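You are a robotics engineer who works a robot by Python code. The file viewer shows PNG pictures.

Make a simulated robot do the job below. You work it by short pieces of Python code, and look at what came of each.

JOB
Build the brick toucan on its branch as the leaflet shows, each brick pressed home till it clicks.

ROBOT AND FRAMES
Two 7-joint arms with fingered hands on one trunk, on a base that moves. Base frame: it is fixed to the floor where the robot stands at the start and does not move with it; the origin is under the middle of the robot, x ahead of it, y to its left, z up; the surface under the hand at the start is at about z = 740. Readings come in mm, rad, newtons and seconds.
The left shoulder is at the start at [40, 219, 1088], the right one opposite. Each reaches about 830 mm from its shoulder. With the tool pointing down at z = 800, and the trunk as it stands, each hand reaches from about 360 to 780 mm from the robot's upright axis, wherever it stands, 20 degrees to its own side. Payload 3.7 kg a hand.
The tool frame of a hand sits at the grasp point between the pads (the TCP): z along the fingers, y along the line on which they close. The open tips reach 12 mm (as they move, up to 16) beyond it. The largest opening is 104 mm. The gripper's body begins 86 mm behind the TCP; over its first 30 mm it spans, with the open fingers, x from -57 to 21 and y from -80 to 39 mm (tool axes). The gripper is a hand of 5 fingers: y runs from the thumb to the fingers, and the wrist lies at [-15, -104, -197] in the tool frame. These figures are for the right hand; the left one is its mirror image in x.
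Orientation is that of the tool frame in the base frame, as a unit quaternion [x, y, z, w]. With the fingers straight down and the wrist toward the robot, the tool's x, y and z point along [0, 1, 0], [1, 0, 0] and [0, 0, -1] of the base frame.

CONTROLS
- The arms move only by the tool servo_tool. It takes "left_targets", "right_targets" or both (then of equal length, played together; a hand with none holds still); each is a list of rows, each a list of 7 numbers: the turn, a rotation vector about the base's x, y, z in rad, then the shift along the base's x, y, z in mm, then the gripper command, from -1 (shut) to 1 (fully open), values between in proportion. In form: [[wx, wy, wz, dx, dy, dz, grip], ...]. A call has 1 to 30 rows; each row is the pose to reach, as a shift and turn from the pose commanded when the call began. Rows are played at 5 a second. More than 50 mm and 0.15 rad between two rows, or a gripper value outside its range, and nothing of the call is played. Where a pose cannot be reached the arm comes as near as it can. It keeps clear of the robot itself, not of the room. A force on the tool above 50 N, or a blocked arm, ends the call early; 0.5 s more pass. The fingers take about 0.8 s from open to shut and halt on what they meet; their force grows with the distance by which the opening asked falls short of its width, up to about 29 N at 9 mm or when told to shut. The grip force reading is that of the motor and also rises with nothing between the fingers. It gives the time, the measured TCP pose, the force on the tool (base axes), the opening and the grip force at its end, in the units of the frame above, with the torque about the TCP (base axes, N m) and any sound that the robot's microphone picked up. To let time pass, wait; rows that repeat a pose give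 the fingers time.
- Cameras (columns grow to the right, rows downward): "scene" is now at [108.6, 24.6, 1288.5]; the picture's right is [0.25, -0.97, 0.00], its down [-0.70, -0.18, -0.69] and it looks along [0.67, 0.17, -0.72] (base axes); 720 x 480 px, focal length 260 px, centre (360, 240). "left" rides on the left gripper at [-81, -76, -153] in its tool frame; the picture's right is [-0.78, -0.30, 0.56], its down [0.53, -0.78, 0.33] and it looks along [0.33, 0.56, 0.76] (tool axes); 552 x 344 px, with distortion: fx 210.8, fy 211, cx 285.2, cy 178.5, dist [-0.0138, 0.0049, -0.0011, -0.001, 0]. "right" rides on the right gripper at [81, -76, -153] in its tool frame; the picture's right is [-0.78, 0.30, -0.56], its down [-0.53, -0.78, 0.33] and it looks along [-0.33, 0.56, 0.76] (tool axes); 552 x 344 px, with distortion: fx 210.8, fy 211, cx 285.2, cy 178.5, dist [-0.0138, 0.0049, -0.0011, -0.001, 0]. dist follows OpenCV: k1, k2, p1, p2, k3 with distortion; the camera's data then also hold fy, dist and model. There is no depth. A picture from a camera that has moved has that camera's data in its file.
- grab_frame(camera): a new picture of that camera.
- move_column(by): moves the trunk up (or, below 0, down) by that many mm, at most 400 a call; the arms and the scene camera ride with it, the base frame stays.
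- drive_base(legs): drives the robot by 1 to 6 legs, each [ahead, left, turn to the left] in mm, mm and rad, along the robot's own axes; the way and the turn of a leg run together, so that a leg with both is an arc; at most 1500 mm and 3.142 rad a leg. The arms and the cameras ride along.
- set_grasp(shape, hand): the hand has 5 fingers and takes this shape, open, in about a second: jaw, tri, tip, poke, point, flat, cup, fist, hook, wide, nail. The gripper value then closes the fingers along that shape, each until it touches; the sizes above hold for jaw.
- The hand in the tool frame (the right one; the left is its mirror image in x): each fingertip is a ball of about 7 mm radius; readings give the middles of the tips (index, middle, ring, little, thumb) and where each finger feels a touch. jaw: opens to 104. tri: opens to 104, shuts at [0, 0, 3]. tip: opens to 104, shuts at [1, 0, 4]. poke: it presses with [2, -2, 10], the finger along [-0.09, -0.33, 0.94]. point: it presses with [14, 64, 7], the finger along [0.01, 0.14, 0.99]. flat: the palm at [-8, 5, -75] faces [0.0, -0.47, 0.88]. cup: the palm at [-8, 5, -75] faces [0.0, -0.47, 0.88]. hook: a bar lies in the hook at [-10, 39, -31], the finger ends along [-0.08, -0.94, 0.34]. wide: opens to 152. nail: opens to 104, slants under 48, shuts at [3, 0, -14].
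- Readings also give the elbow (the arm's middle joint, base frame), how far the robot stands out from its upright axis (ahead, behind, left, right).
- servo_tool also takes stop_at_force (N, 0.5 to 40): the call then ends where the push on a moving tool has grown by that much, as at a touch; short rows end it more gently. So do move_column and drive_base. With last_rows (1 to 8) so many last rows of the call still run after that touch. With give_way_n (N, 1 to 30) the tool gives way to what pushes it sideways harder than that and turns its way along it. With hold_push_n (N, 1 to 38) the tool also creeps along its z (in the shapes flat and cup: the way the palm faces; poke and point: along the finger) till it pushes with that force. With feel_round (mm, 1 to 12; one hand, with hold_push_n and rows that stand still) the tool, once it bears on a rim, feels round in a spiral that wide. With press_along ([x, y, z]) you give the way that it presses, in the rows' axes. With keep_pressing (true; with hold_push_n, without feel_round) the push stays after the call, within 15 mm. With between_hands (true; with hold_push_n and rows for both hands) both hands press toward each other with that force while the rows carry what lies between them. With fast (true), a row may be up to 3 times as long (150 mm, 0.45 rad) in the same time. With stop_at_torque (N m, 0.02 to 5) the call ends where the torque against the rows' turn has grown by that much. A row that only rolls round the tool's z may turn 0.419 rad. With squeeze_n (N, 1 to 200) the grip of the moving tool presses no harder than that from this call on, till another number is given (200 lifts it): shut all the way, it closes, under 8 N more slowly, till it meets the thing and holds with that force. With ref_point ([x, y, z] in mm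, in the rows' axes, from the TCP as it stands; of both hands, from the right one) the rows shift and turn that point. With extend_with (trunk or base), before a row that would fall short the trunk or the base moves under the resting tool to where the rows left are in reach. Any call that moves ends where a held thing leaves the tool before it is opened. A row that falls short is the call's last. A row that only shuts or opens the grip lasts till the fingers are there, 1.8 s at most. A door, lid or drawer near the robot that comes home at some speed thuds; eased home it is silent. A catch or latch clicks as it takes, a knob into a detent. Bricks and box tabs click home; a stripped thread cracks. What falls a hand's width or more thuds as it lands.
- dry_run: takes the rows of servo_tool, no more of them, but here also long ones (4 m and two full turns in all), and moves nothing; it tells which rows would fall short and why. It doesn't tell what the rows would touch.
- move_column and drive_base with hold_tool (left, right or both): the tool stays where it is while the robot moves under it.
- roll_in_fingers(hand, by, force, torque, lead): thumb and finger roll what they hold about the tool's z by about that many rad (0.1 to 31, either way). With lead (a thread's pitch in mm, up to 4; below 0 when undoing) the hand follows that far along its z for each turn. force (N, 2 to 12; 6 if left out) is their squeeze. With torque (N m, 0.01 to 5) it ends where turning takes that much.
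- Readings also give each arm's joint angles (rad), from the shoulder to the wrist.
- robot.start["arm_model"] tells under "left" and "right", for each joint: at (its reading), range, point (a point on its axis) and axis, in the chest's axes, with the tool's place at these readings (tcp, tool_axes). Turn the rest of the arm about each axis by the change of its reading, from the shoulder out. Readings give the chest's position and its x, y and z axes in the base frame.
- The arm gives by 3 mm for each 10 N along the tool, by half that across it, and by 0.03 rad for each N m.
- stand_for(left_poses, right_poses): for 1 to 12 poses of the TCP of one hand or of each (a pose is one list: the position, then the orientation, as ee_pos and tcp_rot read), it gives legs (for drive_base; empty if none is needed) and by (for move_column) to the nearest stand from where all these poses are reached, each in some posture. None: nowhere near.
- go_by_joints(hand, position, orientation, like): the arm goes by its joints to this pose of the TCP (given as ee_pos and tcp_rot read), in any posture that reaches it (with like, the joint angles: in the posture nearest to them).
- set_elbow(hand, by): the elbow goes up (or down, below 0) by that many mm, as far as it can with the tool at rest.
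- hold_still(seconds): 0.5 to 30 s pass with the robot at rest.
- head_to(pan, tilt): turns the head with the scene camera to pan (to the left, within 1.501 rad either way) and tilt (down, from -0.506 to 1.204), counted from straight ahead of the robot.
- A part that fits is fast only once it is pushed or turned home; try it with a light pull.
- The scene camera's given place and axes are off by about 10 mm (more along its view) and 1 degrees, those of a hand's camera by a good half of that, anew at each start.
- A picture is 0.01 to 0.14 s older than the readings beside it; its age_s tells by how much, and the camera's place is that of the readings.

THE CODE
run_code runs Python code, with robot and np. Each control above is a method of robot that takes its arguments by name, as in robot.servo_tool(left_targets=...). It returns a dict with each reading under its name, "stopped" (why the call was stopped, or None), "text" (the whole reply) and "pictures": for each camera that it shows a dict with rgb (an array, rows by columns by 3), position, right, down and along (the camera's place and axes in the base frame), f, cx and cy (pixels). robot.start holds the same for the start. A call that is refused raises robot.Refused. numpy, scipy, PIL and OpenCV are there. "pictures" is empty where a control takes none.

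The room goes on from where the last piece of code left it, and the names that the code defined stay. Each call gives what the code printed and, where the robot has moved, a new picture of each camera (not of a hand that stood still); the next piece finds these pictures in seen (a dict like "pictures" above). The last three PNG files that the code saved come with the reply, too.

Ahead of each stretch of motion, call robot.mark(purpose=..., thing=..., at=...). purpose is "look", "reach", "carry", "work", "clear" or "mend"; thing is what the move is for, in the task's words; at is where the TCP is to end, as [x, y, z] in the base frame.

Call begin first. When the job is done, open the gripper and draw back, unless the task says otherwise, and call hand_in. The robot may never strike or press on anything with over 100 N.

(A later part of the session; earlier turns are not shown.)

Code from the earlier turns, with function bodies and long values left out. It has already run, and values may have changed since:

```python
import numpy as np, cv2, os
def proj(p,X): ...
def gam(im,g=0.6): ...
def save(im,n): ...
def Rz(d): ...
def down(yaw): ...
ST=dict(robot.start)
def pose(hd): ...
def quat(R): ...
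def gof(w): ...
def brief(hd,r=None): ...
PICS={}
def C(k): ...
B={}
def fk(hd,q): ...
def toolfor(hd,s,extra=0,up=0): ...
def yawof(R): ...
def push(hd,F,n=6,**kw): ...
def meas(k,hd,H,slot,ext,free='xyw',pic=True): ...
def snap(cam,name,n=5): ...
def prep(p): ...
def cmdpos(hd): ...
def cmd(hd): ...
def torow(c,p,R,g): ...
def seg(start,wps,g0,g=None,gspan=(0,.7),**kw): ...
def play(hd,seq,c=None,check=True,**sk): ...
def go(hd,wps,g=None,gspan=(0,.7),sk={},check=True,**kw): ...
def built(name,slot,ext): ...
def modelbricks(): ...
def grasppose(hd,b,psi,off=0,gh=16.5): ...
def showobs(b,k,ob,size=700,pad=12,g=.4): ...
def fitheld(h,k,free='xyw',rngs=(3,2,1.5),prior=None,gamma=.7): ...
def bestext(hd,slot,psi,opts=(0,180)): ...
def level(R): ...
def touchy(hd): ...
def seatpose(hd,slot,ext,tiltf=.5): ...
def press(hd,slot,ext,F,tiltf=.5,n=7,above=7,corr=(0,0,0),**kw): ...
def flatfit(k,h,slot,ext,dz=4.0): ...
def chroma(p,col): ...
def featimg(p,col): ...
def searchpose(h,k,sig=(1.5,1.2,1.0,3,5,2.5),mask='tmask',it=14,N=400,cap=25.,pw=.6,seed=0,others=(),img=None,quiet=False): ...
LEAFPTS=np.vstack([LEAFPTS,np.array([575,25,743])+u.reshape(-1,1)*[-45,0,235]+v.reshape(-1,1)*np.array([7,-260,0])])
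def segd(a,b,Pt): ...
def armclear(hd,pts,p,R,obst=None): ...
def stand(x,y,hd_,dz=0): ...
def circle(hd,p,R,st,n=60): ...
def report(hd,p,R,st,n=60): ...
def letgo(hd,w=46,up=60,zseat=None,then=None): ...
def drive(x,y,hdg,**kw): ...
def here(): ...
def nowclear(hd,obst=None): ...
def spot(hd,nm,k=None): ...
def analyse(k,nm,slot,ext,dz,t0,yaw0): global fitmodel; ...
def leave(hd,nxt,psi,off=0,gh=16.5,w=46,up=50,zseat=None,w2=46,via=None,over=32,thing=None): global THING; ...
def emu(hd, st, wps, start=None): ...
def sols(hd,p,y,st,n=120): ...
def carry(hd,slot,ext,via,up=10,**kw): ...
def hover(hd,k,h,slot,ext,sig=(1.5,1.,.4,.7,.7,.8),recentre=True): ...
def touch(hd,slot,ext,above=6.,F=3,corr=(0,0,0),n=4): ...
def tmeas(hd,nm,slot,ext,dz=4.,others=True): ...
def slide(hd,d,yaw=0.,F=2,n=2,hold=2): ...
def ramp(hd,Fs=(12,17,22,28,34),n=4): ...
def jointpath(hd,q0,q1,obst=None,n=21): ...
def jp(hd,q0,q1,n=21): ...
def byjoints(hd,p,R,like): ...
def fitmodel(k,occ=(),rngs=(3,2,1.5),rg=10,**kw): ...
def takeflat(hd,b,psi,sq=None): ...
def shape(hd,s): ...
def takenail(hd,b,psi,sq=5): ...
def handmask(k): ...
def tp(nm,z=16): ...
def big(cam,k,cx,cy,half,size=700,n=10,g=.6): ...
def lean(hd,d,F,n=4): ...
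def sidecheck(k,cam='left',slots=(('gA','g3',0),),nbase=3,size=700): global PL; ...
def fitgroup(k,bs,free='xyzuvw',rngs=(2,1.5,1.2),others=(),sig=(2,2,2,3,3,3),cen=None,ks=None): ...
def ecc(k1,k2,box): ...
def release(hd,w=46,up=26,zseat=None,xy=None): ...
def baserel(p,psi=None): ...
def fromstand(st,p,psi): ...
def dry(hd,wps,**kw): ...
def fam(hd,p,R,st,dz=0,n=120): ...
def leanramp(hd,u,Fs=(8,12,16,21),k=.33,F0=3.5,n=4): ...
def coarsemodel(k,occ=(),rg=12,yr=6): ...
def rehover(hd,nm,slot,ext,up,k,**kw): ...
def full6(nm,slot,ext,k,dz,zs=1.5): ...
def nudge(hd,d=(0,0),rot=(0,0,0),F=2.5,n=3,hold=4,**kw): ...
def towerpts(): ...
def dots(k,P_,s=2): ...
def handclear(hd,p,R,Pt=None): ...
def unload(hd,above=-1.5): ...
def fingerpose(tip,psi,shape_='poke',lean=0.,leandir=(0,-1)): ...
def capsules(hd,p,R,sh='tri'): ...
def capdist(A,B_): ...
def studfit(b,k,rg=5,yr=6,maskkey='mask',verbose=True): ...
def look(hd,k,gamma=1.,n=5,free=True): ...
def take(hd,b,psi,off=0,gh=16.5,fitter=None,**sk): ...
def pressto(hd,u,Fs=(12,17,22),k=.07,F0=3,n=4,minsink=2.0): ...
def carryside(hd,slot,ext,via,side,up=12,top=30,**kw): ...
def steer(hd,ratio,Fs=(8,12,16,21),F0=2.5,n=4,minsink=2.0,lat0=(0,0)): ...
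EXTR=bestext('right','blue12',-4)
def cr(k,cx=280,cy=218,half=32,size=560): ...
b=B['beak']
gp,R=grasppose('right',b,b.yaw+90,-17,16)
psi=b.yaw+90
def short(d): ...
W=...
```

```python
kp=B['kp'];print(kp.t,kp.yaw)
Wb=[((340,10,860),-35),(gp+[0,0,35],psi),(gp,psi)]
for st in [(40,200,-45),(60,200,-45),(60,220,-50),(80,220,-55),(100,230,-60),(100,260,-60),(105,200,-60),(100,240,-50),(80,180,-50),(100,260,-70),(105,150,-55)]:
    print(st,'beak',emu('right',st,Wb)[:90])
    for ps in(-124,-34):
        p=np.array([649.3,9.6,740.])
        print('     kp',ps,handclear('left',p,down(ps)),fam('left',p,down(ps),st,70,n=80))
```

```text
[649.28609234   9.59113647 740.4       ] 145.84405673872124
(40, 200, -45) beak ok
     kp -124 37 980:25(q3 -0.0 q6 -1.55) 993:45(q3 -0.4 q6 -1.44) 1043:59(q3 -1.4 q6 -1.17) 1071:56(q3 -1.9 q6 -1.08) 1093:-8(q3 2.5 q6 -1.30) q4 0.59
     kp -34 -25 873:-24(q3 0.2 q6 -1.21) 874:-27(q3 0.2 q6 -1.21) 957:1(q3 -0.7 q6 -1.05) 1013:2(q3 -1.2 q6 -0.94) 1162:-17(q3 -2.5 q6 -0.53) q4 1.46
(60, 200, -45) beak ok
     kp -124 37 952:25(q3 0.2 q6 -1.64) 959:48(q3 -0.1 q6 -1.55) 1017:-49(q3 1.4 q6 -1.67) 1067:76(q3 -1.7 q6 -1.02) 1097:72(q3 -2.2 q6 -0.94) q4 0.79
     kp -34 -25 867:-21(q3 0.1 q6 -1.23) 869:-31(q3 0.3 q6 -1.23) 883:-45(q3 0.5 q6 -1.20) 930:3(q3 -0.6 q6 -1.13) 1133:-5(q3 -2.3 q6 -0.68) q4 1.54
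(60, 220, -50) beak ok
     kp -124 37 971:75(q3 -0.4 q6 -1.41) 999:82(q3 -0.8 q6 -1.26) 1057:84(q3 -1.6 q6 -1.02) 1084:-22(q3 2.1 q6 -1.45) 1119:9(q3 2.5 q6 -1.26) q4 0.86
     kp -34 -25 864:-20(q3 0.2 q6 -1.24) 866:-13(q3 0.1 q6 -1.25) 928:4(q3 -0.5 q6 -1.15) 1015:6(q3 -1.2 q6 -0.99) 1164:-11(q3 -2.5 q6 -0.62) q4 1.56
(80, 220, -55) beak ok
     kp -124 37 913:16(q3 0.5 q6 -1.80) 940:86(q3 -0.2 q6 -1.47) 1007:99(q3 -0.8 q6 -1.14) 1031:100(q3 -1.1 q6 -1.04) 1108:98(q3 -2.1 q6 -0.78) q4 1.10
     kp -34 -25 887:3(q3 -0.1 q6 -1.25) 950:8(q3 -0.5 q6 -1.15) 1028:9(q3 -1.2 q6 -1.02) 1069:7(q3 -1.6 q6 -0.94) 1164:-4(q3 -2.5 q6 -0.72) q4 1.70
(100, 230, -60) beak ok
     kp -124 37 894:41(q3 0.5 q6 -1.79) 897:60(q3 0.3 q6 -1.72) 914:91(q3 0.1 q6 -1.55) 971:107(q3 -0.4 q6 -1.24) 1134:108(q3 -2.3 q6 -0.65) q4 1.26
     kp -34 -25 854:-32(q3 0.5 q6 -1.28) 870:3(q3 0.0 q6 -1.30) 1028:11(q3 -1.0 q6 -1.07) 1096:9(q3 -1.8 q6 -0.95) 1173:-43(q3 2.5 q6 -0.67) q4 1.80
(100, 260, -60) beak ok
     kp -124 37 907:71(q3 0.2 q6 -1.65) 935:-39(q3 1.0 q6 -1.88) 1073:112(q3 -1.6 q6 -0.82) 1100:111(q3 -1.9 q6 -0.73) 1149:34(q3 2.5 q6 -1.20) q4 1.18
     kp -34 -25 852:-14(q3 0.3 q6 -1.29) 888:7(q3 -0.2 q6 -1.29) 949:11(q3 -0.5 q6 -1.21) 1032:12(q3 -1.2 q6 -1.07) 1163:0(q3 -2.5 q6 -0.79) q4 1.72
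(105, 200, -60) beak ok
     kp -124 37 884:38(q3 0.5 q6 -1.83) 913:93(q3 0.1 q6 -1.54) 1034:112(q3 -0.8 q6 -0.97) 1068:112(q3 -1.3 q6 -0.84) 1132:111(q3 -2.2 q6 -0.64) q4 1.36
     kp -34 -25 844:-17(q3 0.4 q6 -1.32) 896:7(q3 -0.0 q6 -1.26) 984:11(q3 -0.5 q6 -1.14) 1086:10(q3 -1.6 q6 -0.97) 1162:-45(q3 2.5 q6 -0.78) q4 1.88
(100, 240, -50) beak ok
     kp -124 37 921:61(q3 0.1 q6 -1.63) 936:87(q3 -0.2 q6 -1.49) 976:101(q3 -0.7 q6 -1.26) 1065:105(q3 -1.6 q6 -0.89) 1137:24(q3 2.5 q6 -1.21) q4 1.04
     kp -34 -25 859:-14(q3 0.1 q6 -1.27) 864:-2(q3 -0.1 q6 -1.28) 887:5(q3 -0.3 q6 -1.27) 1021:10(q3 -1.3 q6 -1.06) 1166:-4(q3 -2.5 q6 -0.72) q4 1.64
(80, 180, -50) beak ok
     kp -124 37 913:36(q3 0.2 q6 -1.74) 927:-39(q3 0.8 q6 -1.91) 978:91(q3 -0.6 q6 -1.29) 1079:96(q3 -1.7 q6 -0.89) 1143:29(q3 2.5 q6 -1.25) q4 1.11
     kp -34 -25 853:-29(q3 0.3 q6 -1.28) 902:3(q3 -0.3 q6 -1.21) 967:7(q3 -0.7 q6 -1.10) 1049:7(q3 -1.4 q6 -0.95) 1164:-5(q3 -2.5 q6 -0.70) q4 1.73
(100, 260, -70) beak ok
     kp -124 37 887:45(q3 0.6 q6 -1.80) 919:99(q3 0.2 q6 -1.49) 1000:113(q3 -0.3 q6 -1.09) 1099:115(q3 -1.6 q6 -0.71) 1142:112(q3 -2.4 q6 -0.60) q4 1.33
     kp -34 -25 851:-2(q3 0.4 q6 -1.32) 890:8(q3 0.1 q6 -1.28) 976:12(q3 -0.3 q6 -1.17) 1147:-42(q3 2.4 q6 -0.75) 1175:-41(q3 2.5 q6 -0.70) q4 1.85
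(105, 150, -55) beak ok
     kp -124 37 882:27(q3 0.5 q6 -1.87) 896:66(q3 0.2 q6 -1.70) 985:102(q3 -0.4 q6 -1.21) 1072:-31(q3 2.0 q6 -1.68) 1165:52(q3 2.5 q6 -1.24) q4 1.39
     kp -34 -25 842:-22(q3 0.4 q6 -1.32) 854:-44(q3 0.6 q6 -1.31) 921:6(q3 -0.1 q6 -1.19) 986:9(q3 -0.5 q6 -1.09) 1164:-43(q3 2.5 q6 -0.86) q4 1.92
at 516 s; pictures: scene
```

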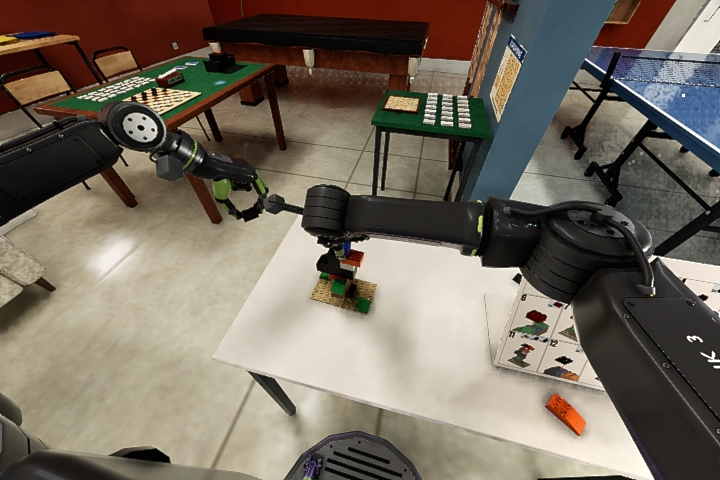

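```python
K_=(95,240,-50)
W=[(np.array([440,330,950.]),down(-6)),(np.array([385,250,905.]),down(-5))]
print(short(dry('right',[(np.array([483,474,970.]),down(-3))]+W)),handclear('right',*W[-1]))
r=letgo('right',46,50,zseat=920.3,then=W)
nowclear('right')
snap('scene','s_blue',10);uv=proj(C('s_blue'),np.array([483,484,850.]))
snap('left','l_blue',10);uv2=proj(C('l_blue'),np.array([483,484,860.]))
save(np.hstack([big('scene','s_blue',uv[0],uv[1],45),big('left','l_blue',uv2[0],uv2[1],75)]),'a.png')
```

```text
ok 122
right t 520.2 p [384.6 251.5 905.6] rpy [ 0.1 -0.4 -5.4] F [-0.3, 0.5, 0.4] T [-0.02, -0.01, -0.02] w 46.3 gf 0.0 stopped None
    left_touch: [[-8.8, 14.6, 2.9], [7.5, 15.4, 4.9], -, -, [-1.1, -16.7, 2.8]]
elbow [314.7, -46.0, 1124.5] {'up': 195, 'fore': 194, 'wrist': 210, 'hand': 124, 'cam': 272} [ 1.424  0.569 -1.686  2.325 -2.421  1.698 -1.304]
at 520 s; pictures: scene, right, a.png
```

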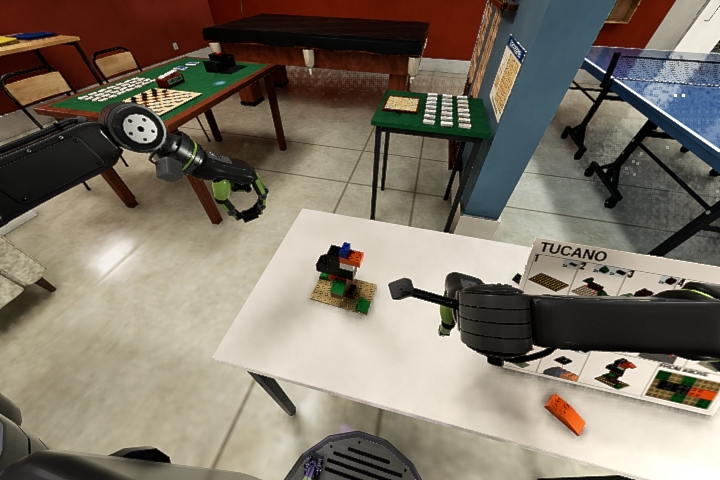

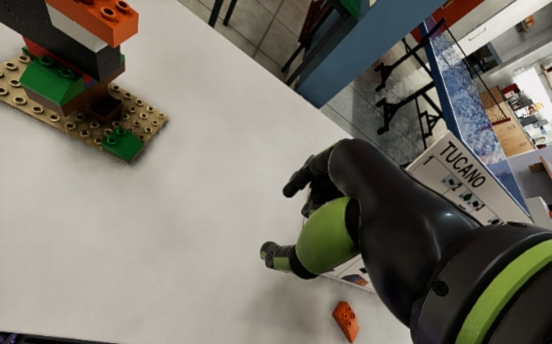

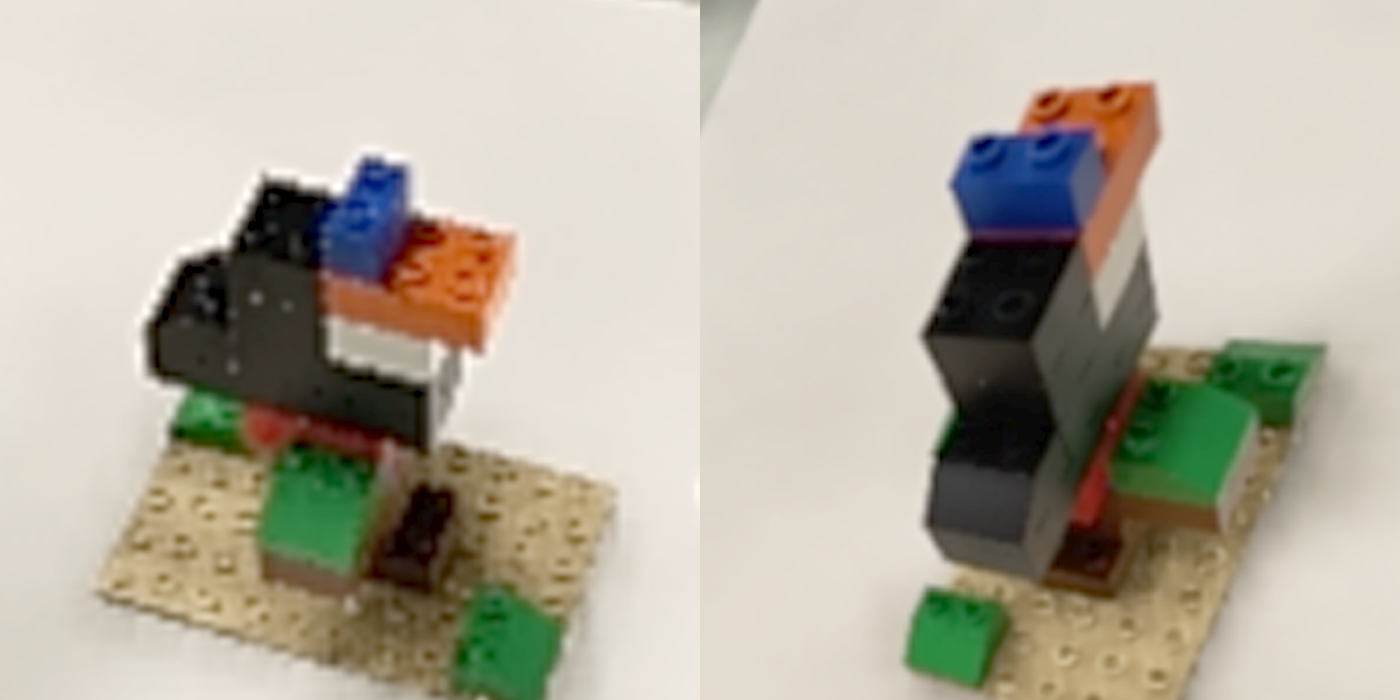

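```python
def zoom(k,P,half=25,size=560,g=.6):
    uv=proj(C(k),np.array(P,float));s=size/(2*half)
    o=gam(cv2.warpAffine(PICS[k]['rgb'],np.array([[s,0,-(uv[0]-half)*s],[0,s,-(uv[1]-half)*s]],float),(size,size),flags=cv2.INTER_CUBIC),g).copy();cv2.putText(o,k,(3,14),0,.5,(255,0,0),1);return o
snap('right','r_blue',12)
save(np.vstack([np.hstack([zoom('l_blue',[482,482,905],22),zoom('o_k22b',[480,483,887],22),zoom('r_blue',[470,475,880],40)]),
   np.hstack([zoom('o_white',[480,483,868],25),zoom('t34_blue12',[480,483,905],22),zoom('r_blue',[470,475,820],60)])]),'a.png')
```

```text
at 520 s; pictures: a.png
```

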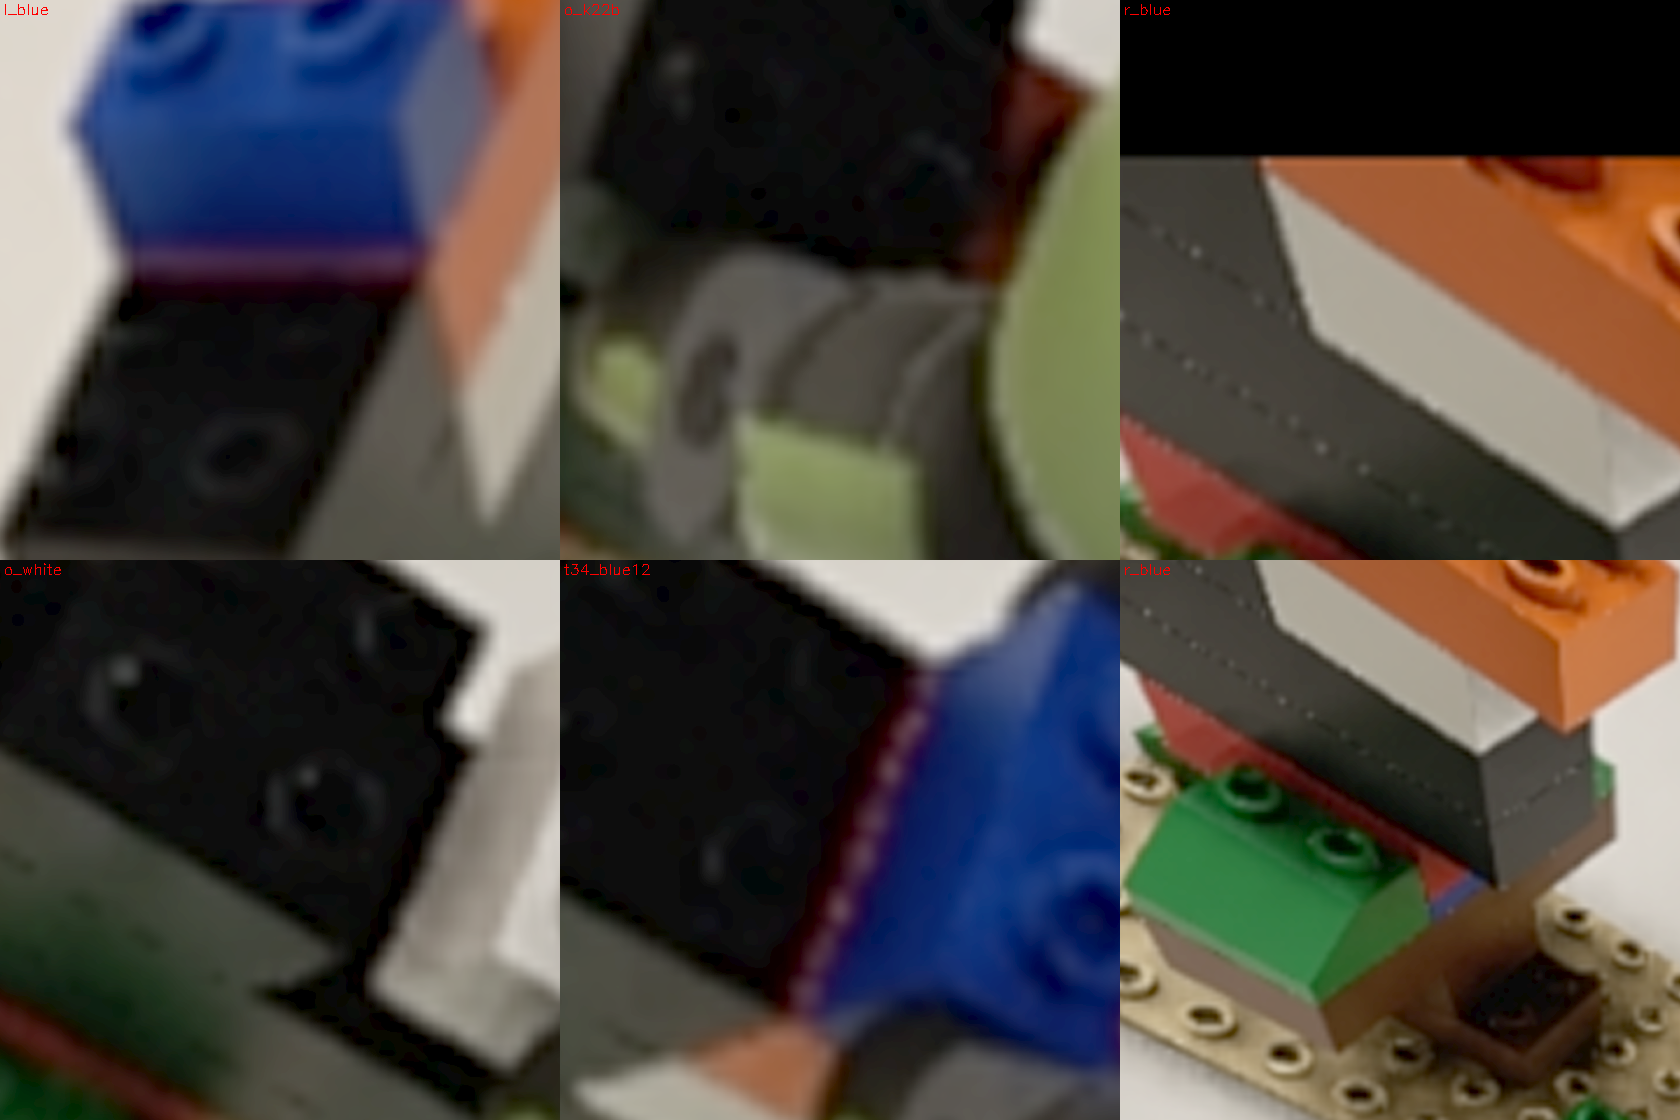

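```python
THING='black slope brick'
EXTL=bestext('left','ks2',-3);print(EXTL,toolfor('left','ks2',EXTL)[0],yawof(toolfor('left','ks2',EXTL)[1]))
r=carryside('left','ks2',EXTL,[(np.array([480,600,985.]),down(-15))],(0,6.),up=12,top=28)
if r is not None:
    k='o_ks2';look('left',k,n=8);h=hover('left',k,B['ksA'],'ks2',EXTL)
```

```text
0 [484.8034248  494.20742451 917.31958442] [ 0.58  0.11 -2.78]
left t 522.9 p [485.6 502.1 933.5] rpy [-0.3  0.3 -3.2] F [0.2, 0.0, -0.9] T [-0.02, -0.03, -0.01] w 23.8 gf 20.0 stopped None
    left_touch: [[-8.7, 15.3, 4.0], [8.0, 14.4, 4.0], -, -, [-1.4, -17.2, 3.3]]
read-cmd [0.6 0.1 0.3] [-0.32  0.33 -0.38]
search [-0.6 -0.2  0.2 -0.1 -0.6 -1.2] score [160.5] from [148.5] ksA in tool [ 1.  -1.9 15. ] rot [-0.1  0.6  1.2]
ksA [483.  502.9 918.2] rpy [ 0.1  0.7 88.8] n 75 med 0.1 bias -0.51 sd [0.17 0.12 0.5 ]
ksA in tool [ 0.8 -2.  15. ] rot [-0.1  0.6  1.7]
coarse [1.0, 0.0, 0.0] model [483.3 482.2 738.6] [0.02, 0.02, -92.57] n 1330 med 0.11 sd [0.1  0.1  0.36 0.05 0.05 0.06 0.06]
  off slot: world [-0.9  4.8 13.2] rot [-0.8  0.1  1.1]
at 523 s; pictures: scene, left, a.png
```

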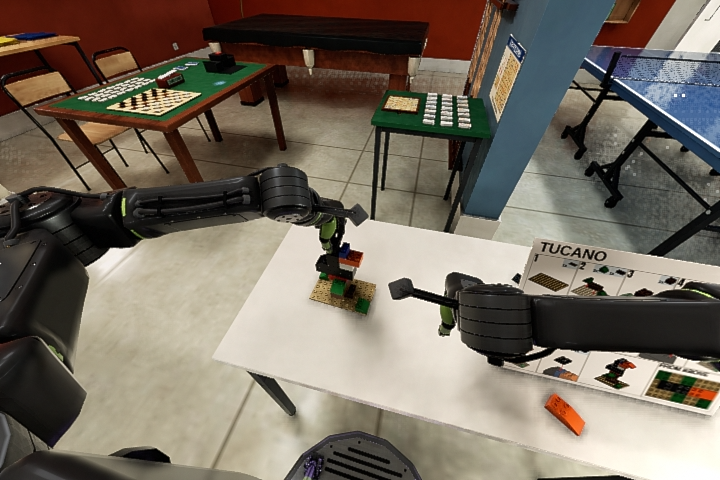

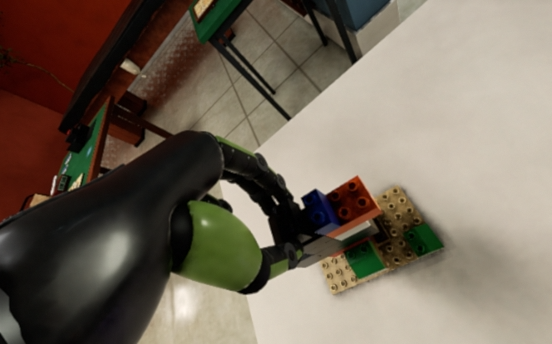

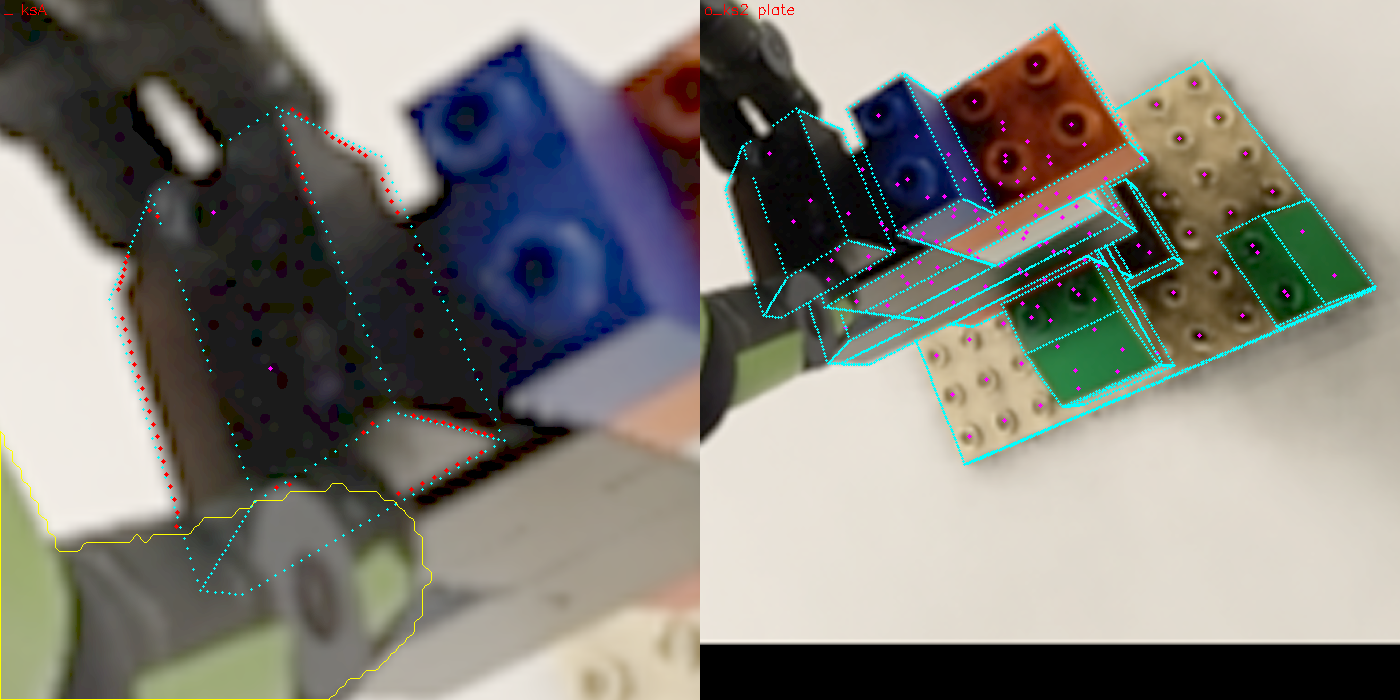

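```python
r=touch('left','ks2',EXTL,above=7.5,F=2.5,corr=(-0.3,0.1,0),n=5)
d,ya=tmeas('left','ksA','ks2',EXTL);print(d,ya,ST['left_touch'])
```

```text
seat [485.6 497.2 920. ] [ 0.    0.   -4.06]
left t 523.8 p [486.2 497.4 928. ] rpy [-0.2 -0.1 -4.2] F [-0.4, -0.6, -0.4] T [0.01, 0.0, 0.01] w 23.8 gf 20.3 stopped None
    left_touch: [[-9.0, 15.0, 4.6], [8.3, 15.0, 4.1], -, -, [-0.9, -17.4, 3.3]]
left t 525.0 p [486.5 497.9 926.1] rpy [-0.2 -0.3 -4.1] F [-0.5, -0.3, 3.0] T [-0.01, 0.06, -0.01] w 23.9 gf 20.0 stopped None
    left_touch: [[-8.7, 15.0, 4.1], [8.0, 15.3, 3.5], -, -, [-0.6, -17.9, 3.1]]
above seat 6.1
coarse [0.0, 1.0, 0.0] model [483.7 482.6 739. ] [-0.07, -0.16, -92.89] n 1313 med 0.1 sd [0.09 0.11 0.35 0.05 0.05 0.06 0.06]
t35_ksA off [0.61 1.18] [1.09 0.62] yaw 1.5 -0.5 tcp over seat 20.7 ksA in tool [ 1.7 -0.9 16.7] rot [ 0.3 -0.1  0.7]
[0.85179115 0.89829484] 0.5124061076835076 [[-8.7, 15.0, 4.1], [8.0, 15.3, 3.5], None, None, [-0.6, -17.9, 3.1]]
at 525 s; pictures: scene, left, a.png
```

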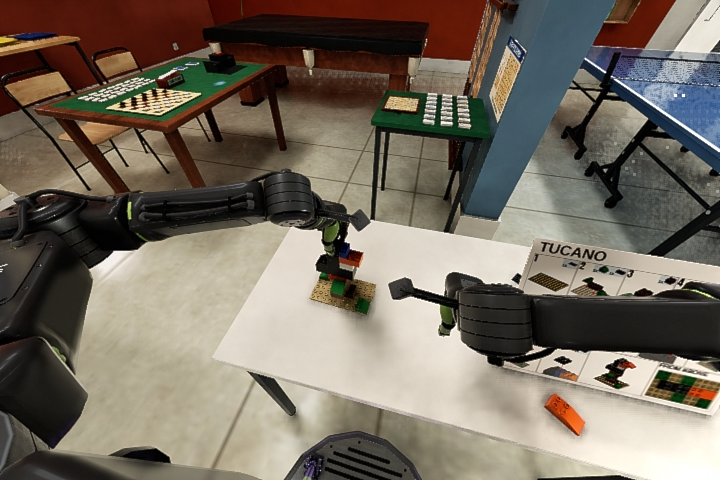

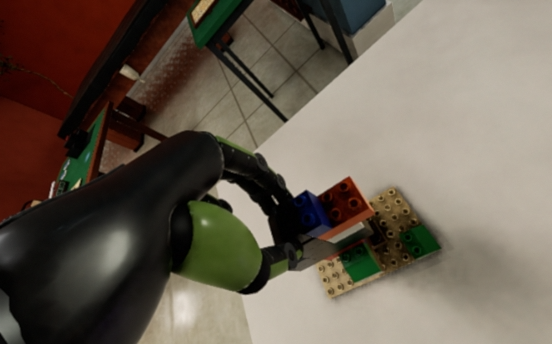

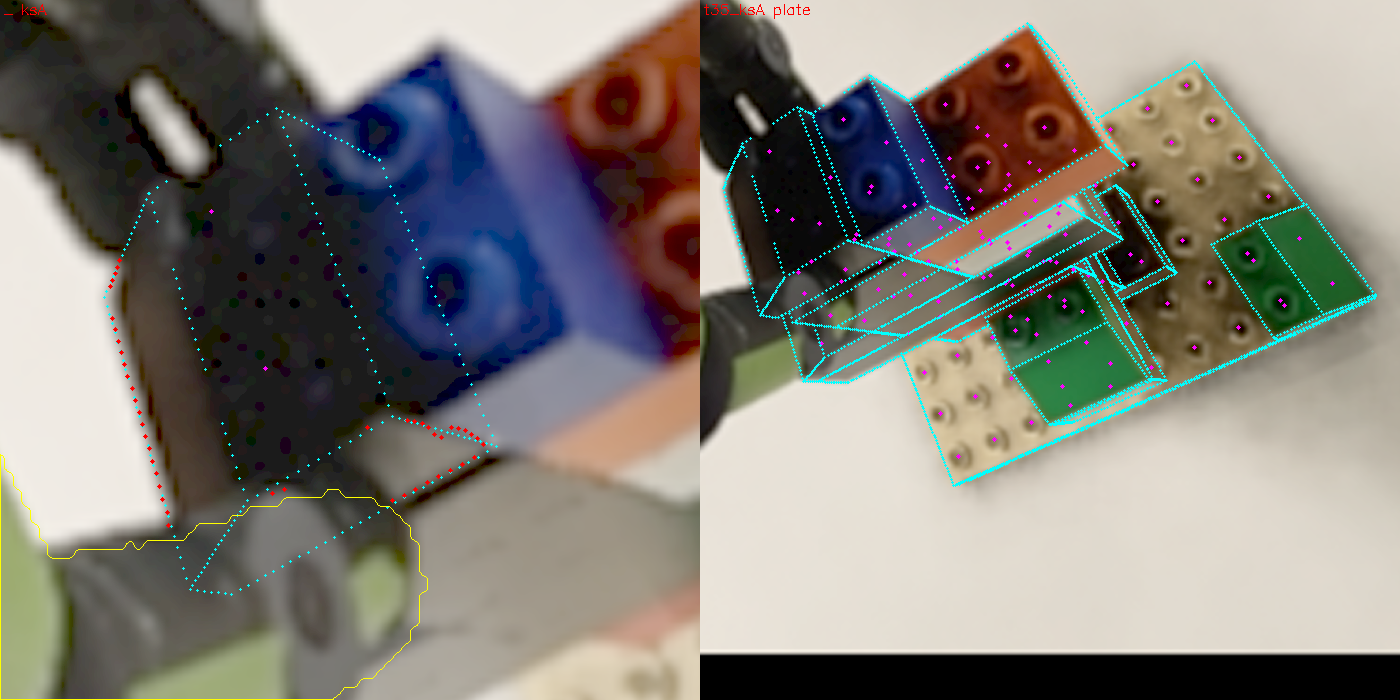

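```python
r=slide('left',(-1.5,-1.0),0,F=2,n=2,hold=3)
d,ya=tmeas('left','ksA','ks2',EXTL);print(d,ya)
```

```text
left t 526.2 p [485.  496.2 925.9] rpy [-0.1 -0.2 -4.1] F [0.5, 1.0, 1.1] T [0.04, -0.01, 0.05] w 23.9 gf 20.1 stopped None
coarse [0.0, 0.0, 0.0] model [483.6 482.7 739.3] [0.03, 0.1, -93.1] n 1288 med 0.11 sd [0.09 0.1  0.34 0.05 0.05 0.06 0.06]
t36_ksA off [-0.65 -0.11] [-0.89 -0.98] yaw 2.8 0.5 tcp over seat 20.1 ksA in tool [ 1.1 -1.7 16.1] rot [ 0.2 -0.2  1.5]
[-0.77010474 -0.54561404] 1.6134828634667056
at 526 s; pictures: scene, a.png
```

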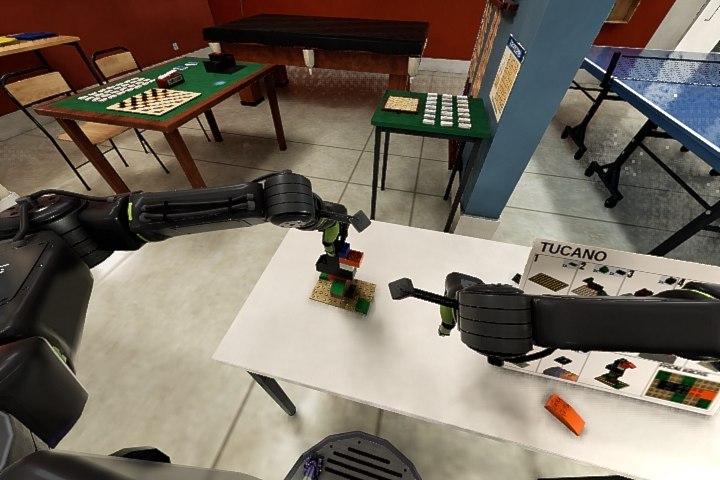

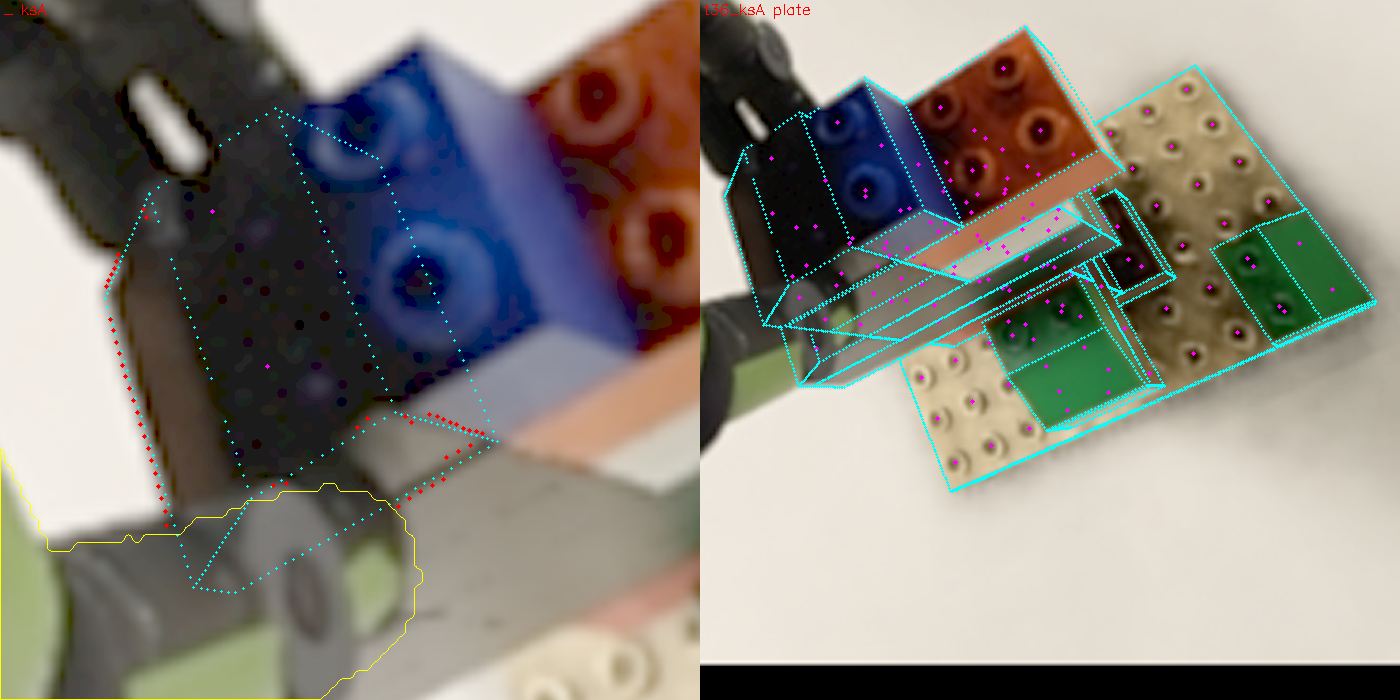

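```python
r=steer('left',(0,-0.1),Fs=(6,10,14,18),F0=2,lat0=(-.3,-.7),minsink=2.5);brief('left');print(ST['left_touch'])
```

```text
F 6 shift [0.  0.3] got [-0.5  0.4  5.4] mean [-0.43  0.51  5.26] ratio [ 0.09 -0.09] sunk 2.2 T [0.02, -0.02, 0.02]  
F 10 shift [-0.3 -0.1] got [-0.2  1.   8.6] mean [-0.05  0.45  8.38] ratio [ 0.01 -0.08] sunk 3.4 T [-0.02, 0.0, 0.04]  
F 14 shift [-0.2 -0.2] got [-0.6  1.5 13. ] mean [ 0.51  1.27 11.56] ratio [ 0.   -0.11] sunk 6.1 T [0.01, -0.02, -0.01] click 
left t 529.2 p [484.4 495.9 919.8] rpy [-0.3 -0.7 -4. ] F [-0.6, 1.5, 13.0] T [0.01, -0.02, -0.01] w 24.7 gf 20.1 stopped None
[[-9.2, 14.8, 3.6], [7.6, 15.1, 4.1], None, None, [-1.1, -16.0, 3.6]]
at 529 s; pictures: scene, left
```

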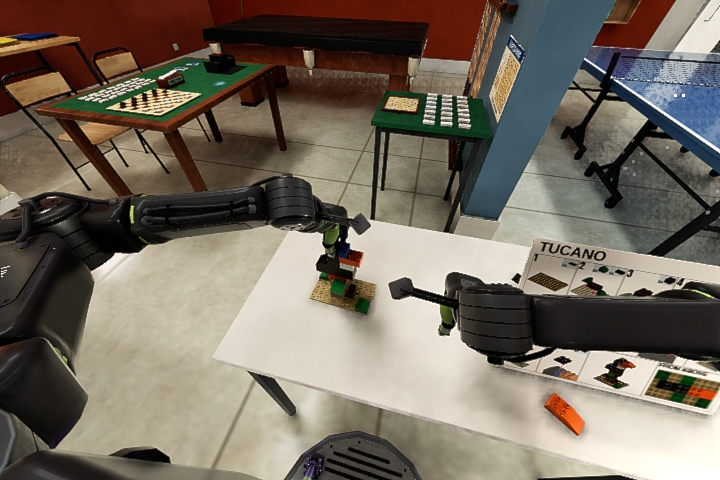

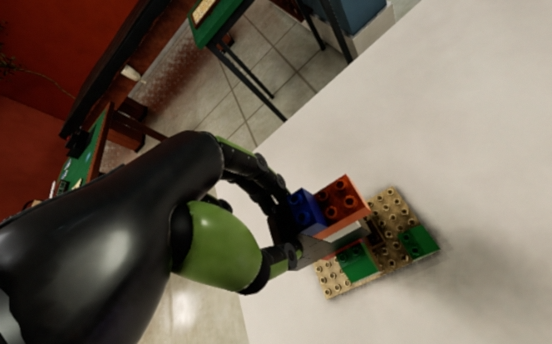

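```python
d,ya=tmeas('left','ksA','ks2',EXTL,dz=0.);built('ksA','ks2',EXTL);TP=towerpts()
pk=fromstand(K_,[665,170,1000],-110);print(pk[0].round(),yawof(pk[1]))
print(short(dry('left',[(np.array([484,496,975.]),down(-4)),(np.array([460,620,1000.]),down(-35)),pk])))
Wk=[((665,170,1000),-110),((662,60,890),-122),((649,10,800),-124),((649,10,732),-124)]
for st in [K_,(95,240,-55),(100,250,-55),(100,240,-60)]: print(st,emu('left',st,Wk))
for p,y in Wk: print(handclear('left',np.array(p,float),down(y)),fam('left',np.array(p,float),down(y),K_,70,n=80))
print(LEAFPTS.min(0),LEAFPTS.max(0),len(LEAFPTS))
Q=LEAFPTS[(LEAFPTS[:,0]>560)];print(np.unique(Q[:,1].round(-1)))
```

```text
coarse [-1.0, -1.0, 0.0] model [482.8 481.9 737.8] [-0.04, -0.08, -92.99] n 1313 med 0.1 sd [0.09 0.1  0.34 0.04 0.05 0.06 0.06]
t37_ksA off [-1.31 -0.12] [-0.39 -0.53] yaw 3.8 0.6 tcp over seat 15.6 ksA in tool [ 1.7 -1.3 15.6] rot [ 0.7 -0.2  1.6]
[ 418.  723. 1000.] [  0.     0.   -59.94]
ok
(95, 240, -50) ok
(95, 240, -55) ok
(100, 250, -55) ok
(100, 240, -60) ok
93 1037:236(q3 0.0 q6 -1.74) 1177:249(q3 1.1 q6 -1.21) 1199:249(q3 0.7 q6 -1.15) 1307:249(q3 -0.1 q6 -0.89) 1390:249(q3 2.5 q6 -1.11) q4 1.68
80 948:84(q3 0.1 q6 -1.97) 961:104(q3 -0.0 q6 -1.84) 1028:139(q3 -0.6 q6 -1.48) 1226:156(q3 -2.5 q6 -0.84) 1283:156(q3 0.1 q6 -0.83) q4 1.39
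48 931:18(q3 0.4 q6 -1.88) 965:83(q3 -0.4 q6 -1.50) 1059:105(q3 -1.3 q6 -1.08) 1162:109(q3 -2.3 q6 -0.77) 1188:65(q3 2.5 q6 -1.24) q4 1.17
35 922:36(q3 0.3 q6 -1.69) 943:89(q3 -0.3 q6 -1.44) 974:99(q3 -0.7 q6 -1.26) 1059:103(q3 -1.6 q6 -0.90) 1127:15(q3 2.5 q6 -1.21) q4 0.99
[ 383. -321.  743.] [ 582.  112. 1008.] 1984
[-240. -220. -210. -200. -190. -180. -170. -160. -140. -130. -120. -110.
 -100.  -90.  -80.  -70.  -50.  -40.  -30.  -20.  -10.    0.   10.   20.]
at 529 s; pictures: scene, a.png
```

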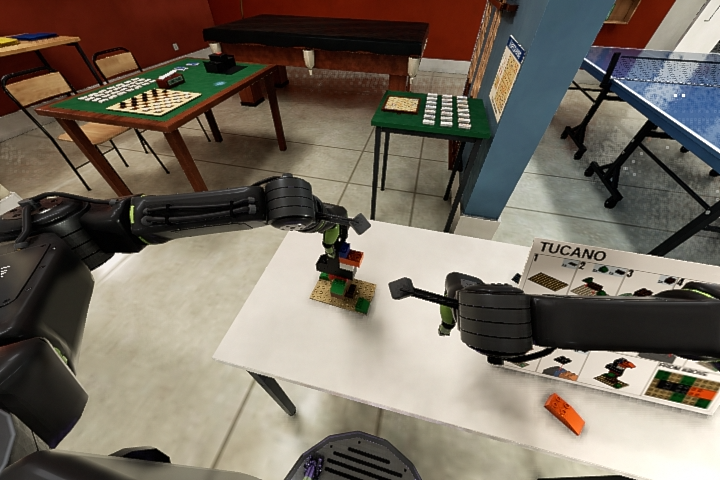

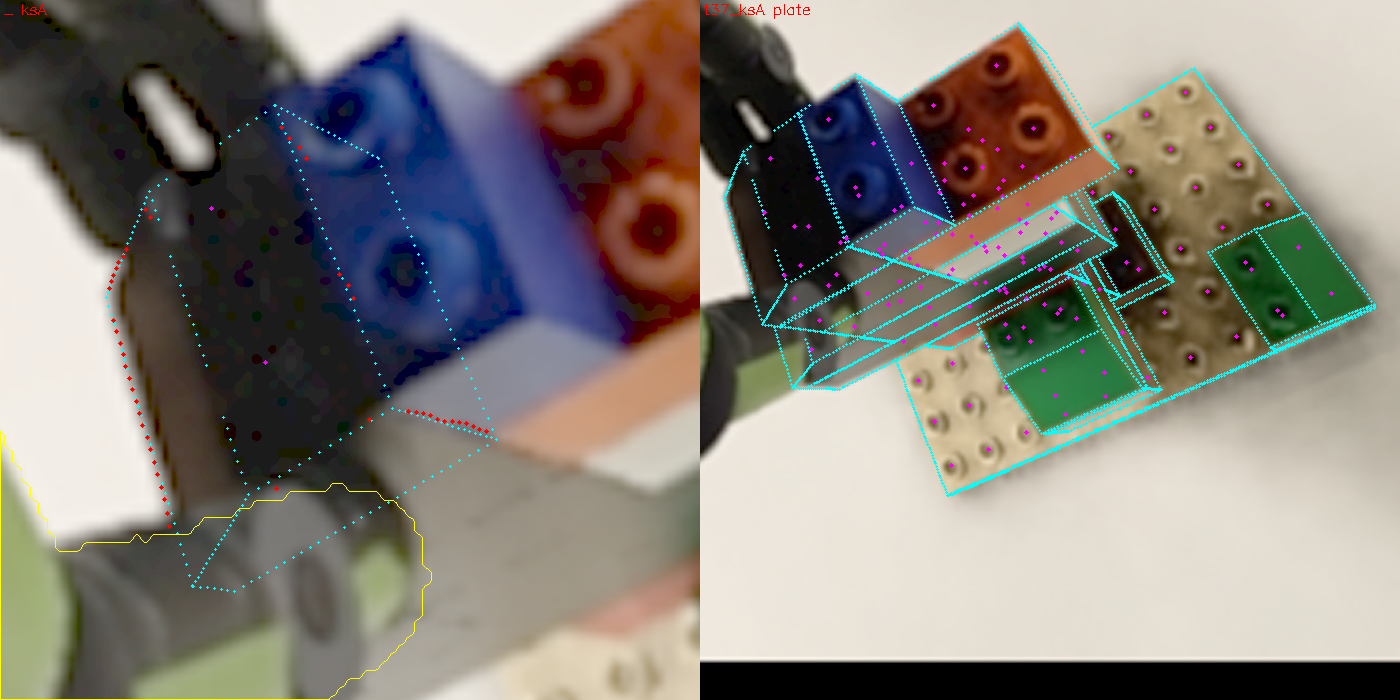

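```python
r=letgo('left',46,55,zseat=921.8,then=[(np.array([460,620,1000.]),down(-35)),pk])
def sweep(x,y,hdg,n=12):
    x0,y0,h0=ST['robot x, y, heading'];th=np.radians(hdg)-h0;d=Rz(-np.degrees(h0))[:2,:2]@[x-x0,y-y0]
    Vf=lambda t:np.eye(2) if abs(t)<1e-4 else np.array([[np.sin(t),-(1-np.cos(t))],[1-np.cos(t),np.sin(t)]])/t
    a=np.linalg.solve(Vf(th),d);ch,Rb=here();TP=towerpts()
    for hd in('left','right'):
        pts=fk(hd,np.array(ST[hd+'_joint angles']))[2]@Rb.T+ch;p,R=pose(hd);out=[]
        for f in np.linspace(0,1,n):
            M=Rz(np.degrees(th*f));o=np.r_[np.array([x0,y0])+Rz(np.degrees(h0))[:2,:2]@Vf(th*f)@a*f,0];tr=lambda P:(P-[x0,y0,0])@M.T+o
            out.append((round(min(armclear(hd,tr(pts),tr(p),M@R).values())),round(min(armclear(hd,tr(pts),tr(p),M@R,TP).values()))))
        print(hd,out,'end',tr(p).round())
sweep(*K_);print([ (k,v) for k,v in ST.items() if 'stand' in k or 'out' in k]);nowclear('left')
```

```text
left t 534.6 p [417.9 721.4 998.5] rpy [ -0.3  -0.2 -59.9] F [-0.1, -0.5, -0.5] T [-0.04, 0.02, 0.0] w 46.4 gf 0.0 stopped None
left [(566, 190), (521, 151), (475, 118), (428, 94), (381, 87), (333, 101), (286, 118), (239, 142), (194, 174), (152, 183), (115, 173), (92, 172)] end [664. 169. 998.]
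right [(124, 176), (99, 208), (68, 234), (48, 249), (46, 268), (53, 290), (63, 315), (75, 341), (90, 369), (107, 397), (126, 426), (146, 455)] end [ 282. -107.  905.]
[('stands out', [483.0, 341.0, 592.0, 436.0]), ("right joints allow a turn about the tool's z of", [4.712, -1.222]), ("left joints allow a turn about the tool's z of", [2.269, -3.491])]
elbow [91.6, 862.6, 1158.0] {'up': 669, 'fore': 705, 'wrist': 661, 'hand': 566, 'cam': 675} [ 1.255  1.477 -1.126  1.693  2.047 -1.272 -0.878]
at 535 s; pictures: scene, left
```

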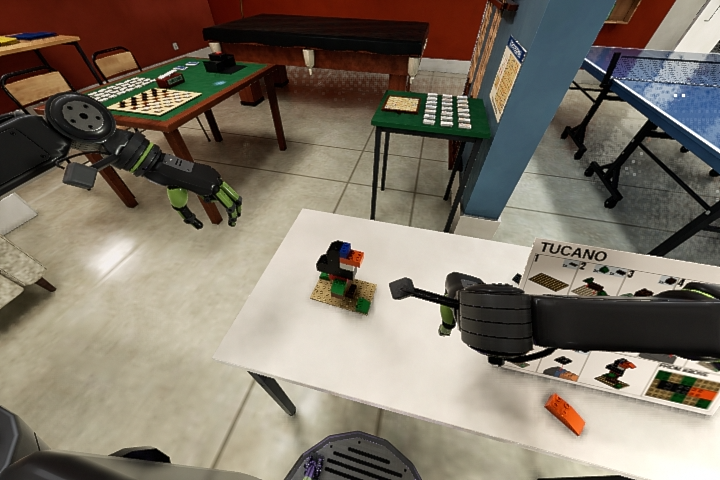

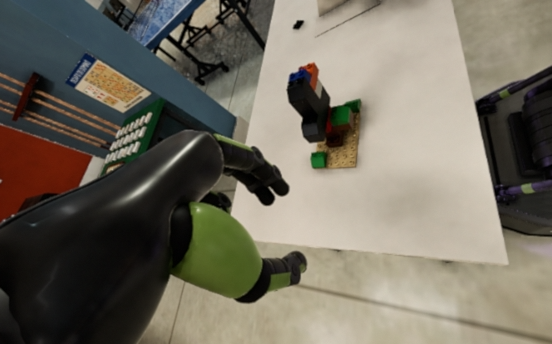

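```python
THING='orange beak slope';b=B['beak'];psi=b.yaw+90;gp,R=grasppose('right',b,psi,-17,16)
robot.mark(purpose='reach',thing=THING,at=gp.tolist())
r=drive(*K_)
if not r['stopped']:
    shape('right','tri');nowclear('right');nowclear('left')
    W=[(gp+[-22,-20,85],down(-42)),(gp+[-4,-2,45],R),(gp+[0,0,30],R)]
    print(short(dry('right',W+[(gp,R)])),[handclear('right',p,R_) for p,R_ in W])
```

```text
base 93.4 239.4 -50.5 stopped None
left t 537.7 p [ 668.1  167.3 1000. ] rpy [-3.000e-01 -1.000e-01 -1.101e+02] F [-0.9, -0.3, 0.5] T [-0.03, -0.02, 0.01] w 46.4 gf 0.0 stopped None
right t 537.7 p [ 282.3 -108.9  905.3] rpy [  0.1  -0.1 -55.7] F [0.2, -0.2, -0.1] T [-0.01, -0.02, 0.01] w 46.3 gf 0.0 stopped None
right t 538.6 p [ 282.1 -108.5  905.4] rpy [  0.   -0.3 -55.7] F [0.7, 0.2, -0.4] T [-0.05, 0.0, 0.0] w 102.5 gf 0.1 stopped None
[[8.3, 59.0, 2.8], [-9.0, 52.4, 4.8], [-26.0, -7.1, -54.8], [-36.0, -9.6, -62.0], [0.1, -59.1, 1.9]]
elbow [7.8, -243.2, 1127.1] {'up': 462, 'fore': 291, 'wrist': 249, 'hand': 146, 'cam': 212} [ 1.424  0.572 -1.686  2.325 -2.421  1.696 -1.306]
elbow [564.7, 506.3, 1159.7] {'up': 306, 'fore': 250, 'wrist': 198, 'hand': 96, 'cam': 212} [ 1.255  1.475 -1.126  1.691  2.046 -1.272 -0.876]
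ok [83, 44, 33]
at 539 s; pictures: scene, right, left
```

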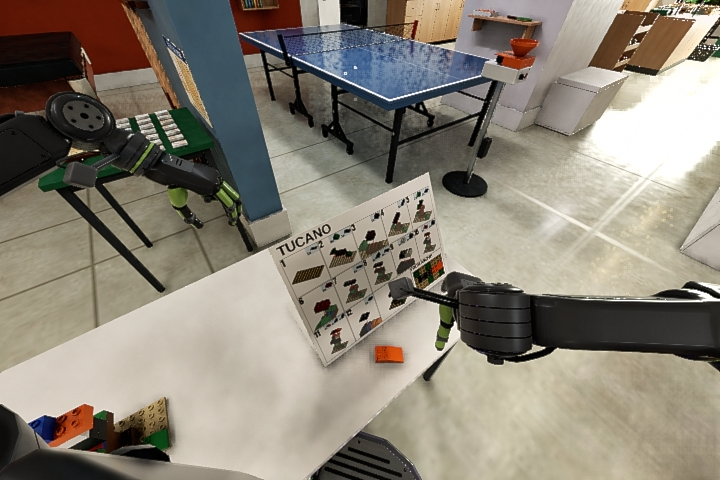

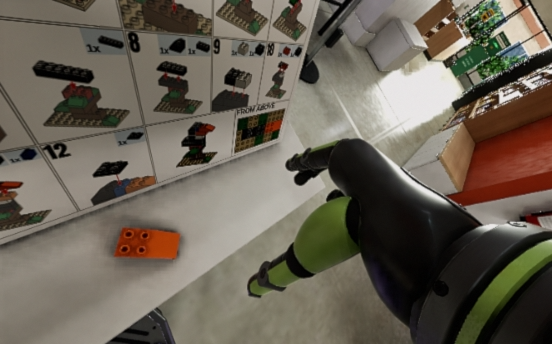

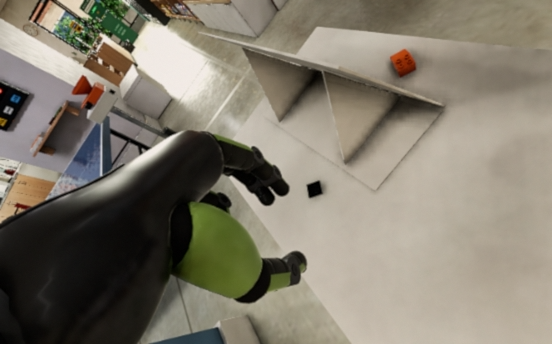

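```python
b=spot('right','beak','p_beak_a');B['beak']=b;psi=b.yaw+90;gp,R=grasppose('right',b,psi,-17,16)
W=[(gp+[-22,-20,85],down(-42)),(gp+[-4,-2,45],R),(gp+[-1,0,28],R)]
r=go('right',W,g=gof(44),gspan=(0,.5),vmax=30,acc=10,blend=14)
nowclear('right')
b=spot('right','beak','p_beak_b')
```

```text
read-cmd [-1.5  0.3 -0.1] [-0.18 -0.18 -0.13]
beak [322.2 -24.5 740.4] rpy [   0.     0.  -124.8] n 200 med 0.05 bias -0.38 sd [0.11 0.09 0.28]
    was [321.7 -24.5 740.4] -124.8
right t 540.9 p [331.8 -10.9 785.1] rpy [  0.3  -0.  -35. ] F [-0.2, -0.4, -0.4] T [0.01, -0.03, -0.02] w 43.2 gf 0.1 stopped None
elbow [78.3, -201.2, 1055.2] {'up': 365, 'fore': 205, 'wrist': 156, 'hand': 33, 'cam': 142} [ 1.222  0.297 -1.946  2.107 -2.765  1.454 -1.365]
read-cmd [-0.6  0.5  0.9] [ 0.21 -0.15 -0.13]
beak [321.7 -24.3 740.4] rpy [   0.     0.  -125.2] n 131 med 0.08 bias -0.46 sd [0.16 0.14 0.46]
    was [322.2 -24.5 740.4] -124.8
at 541 s; pictures: scene, right, a.png
```

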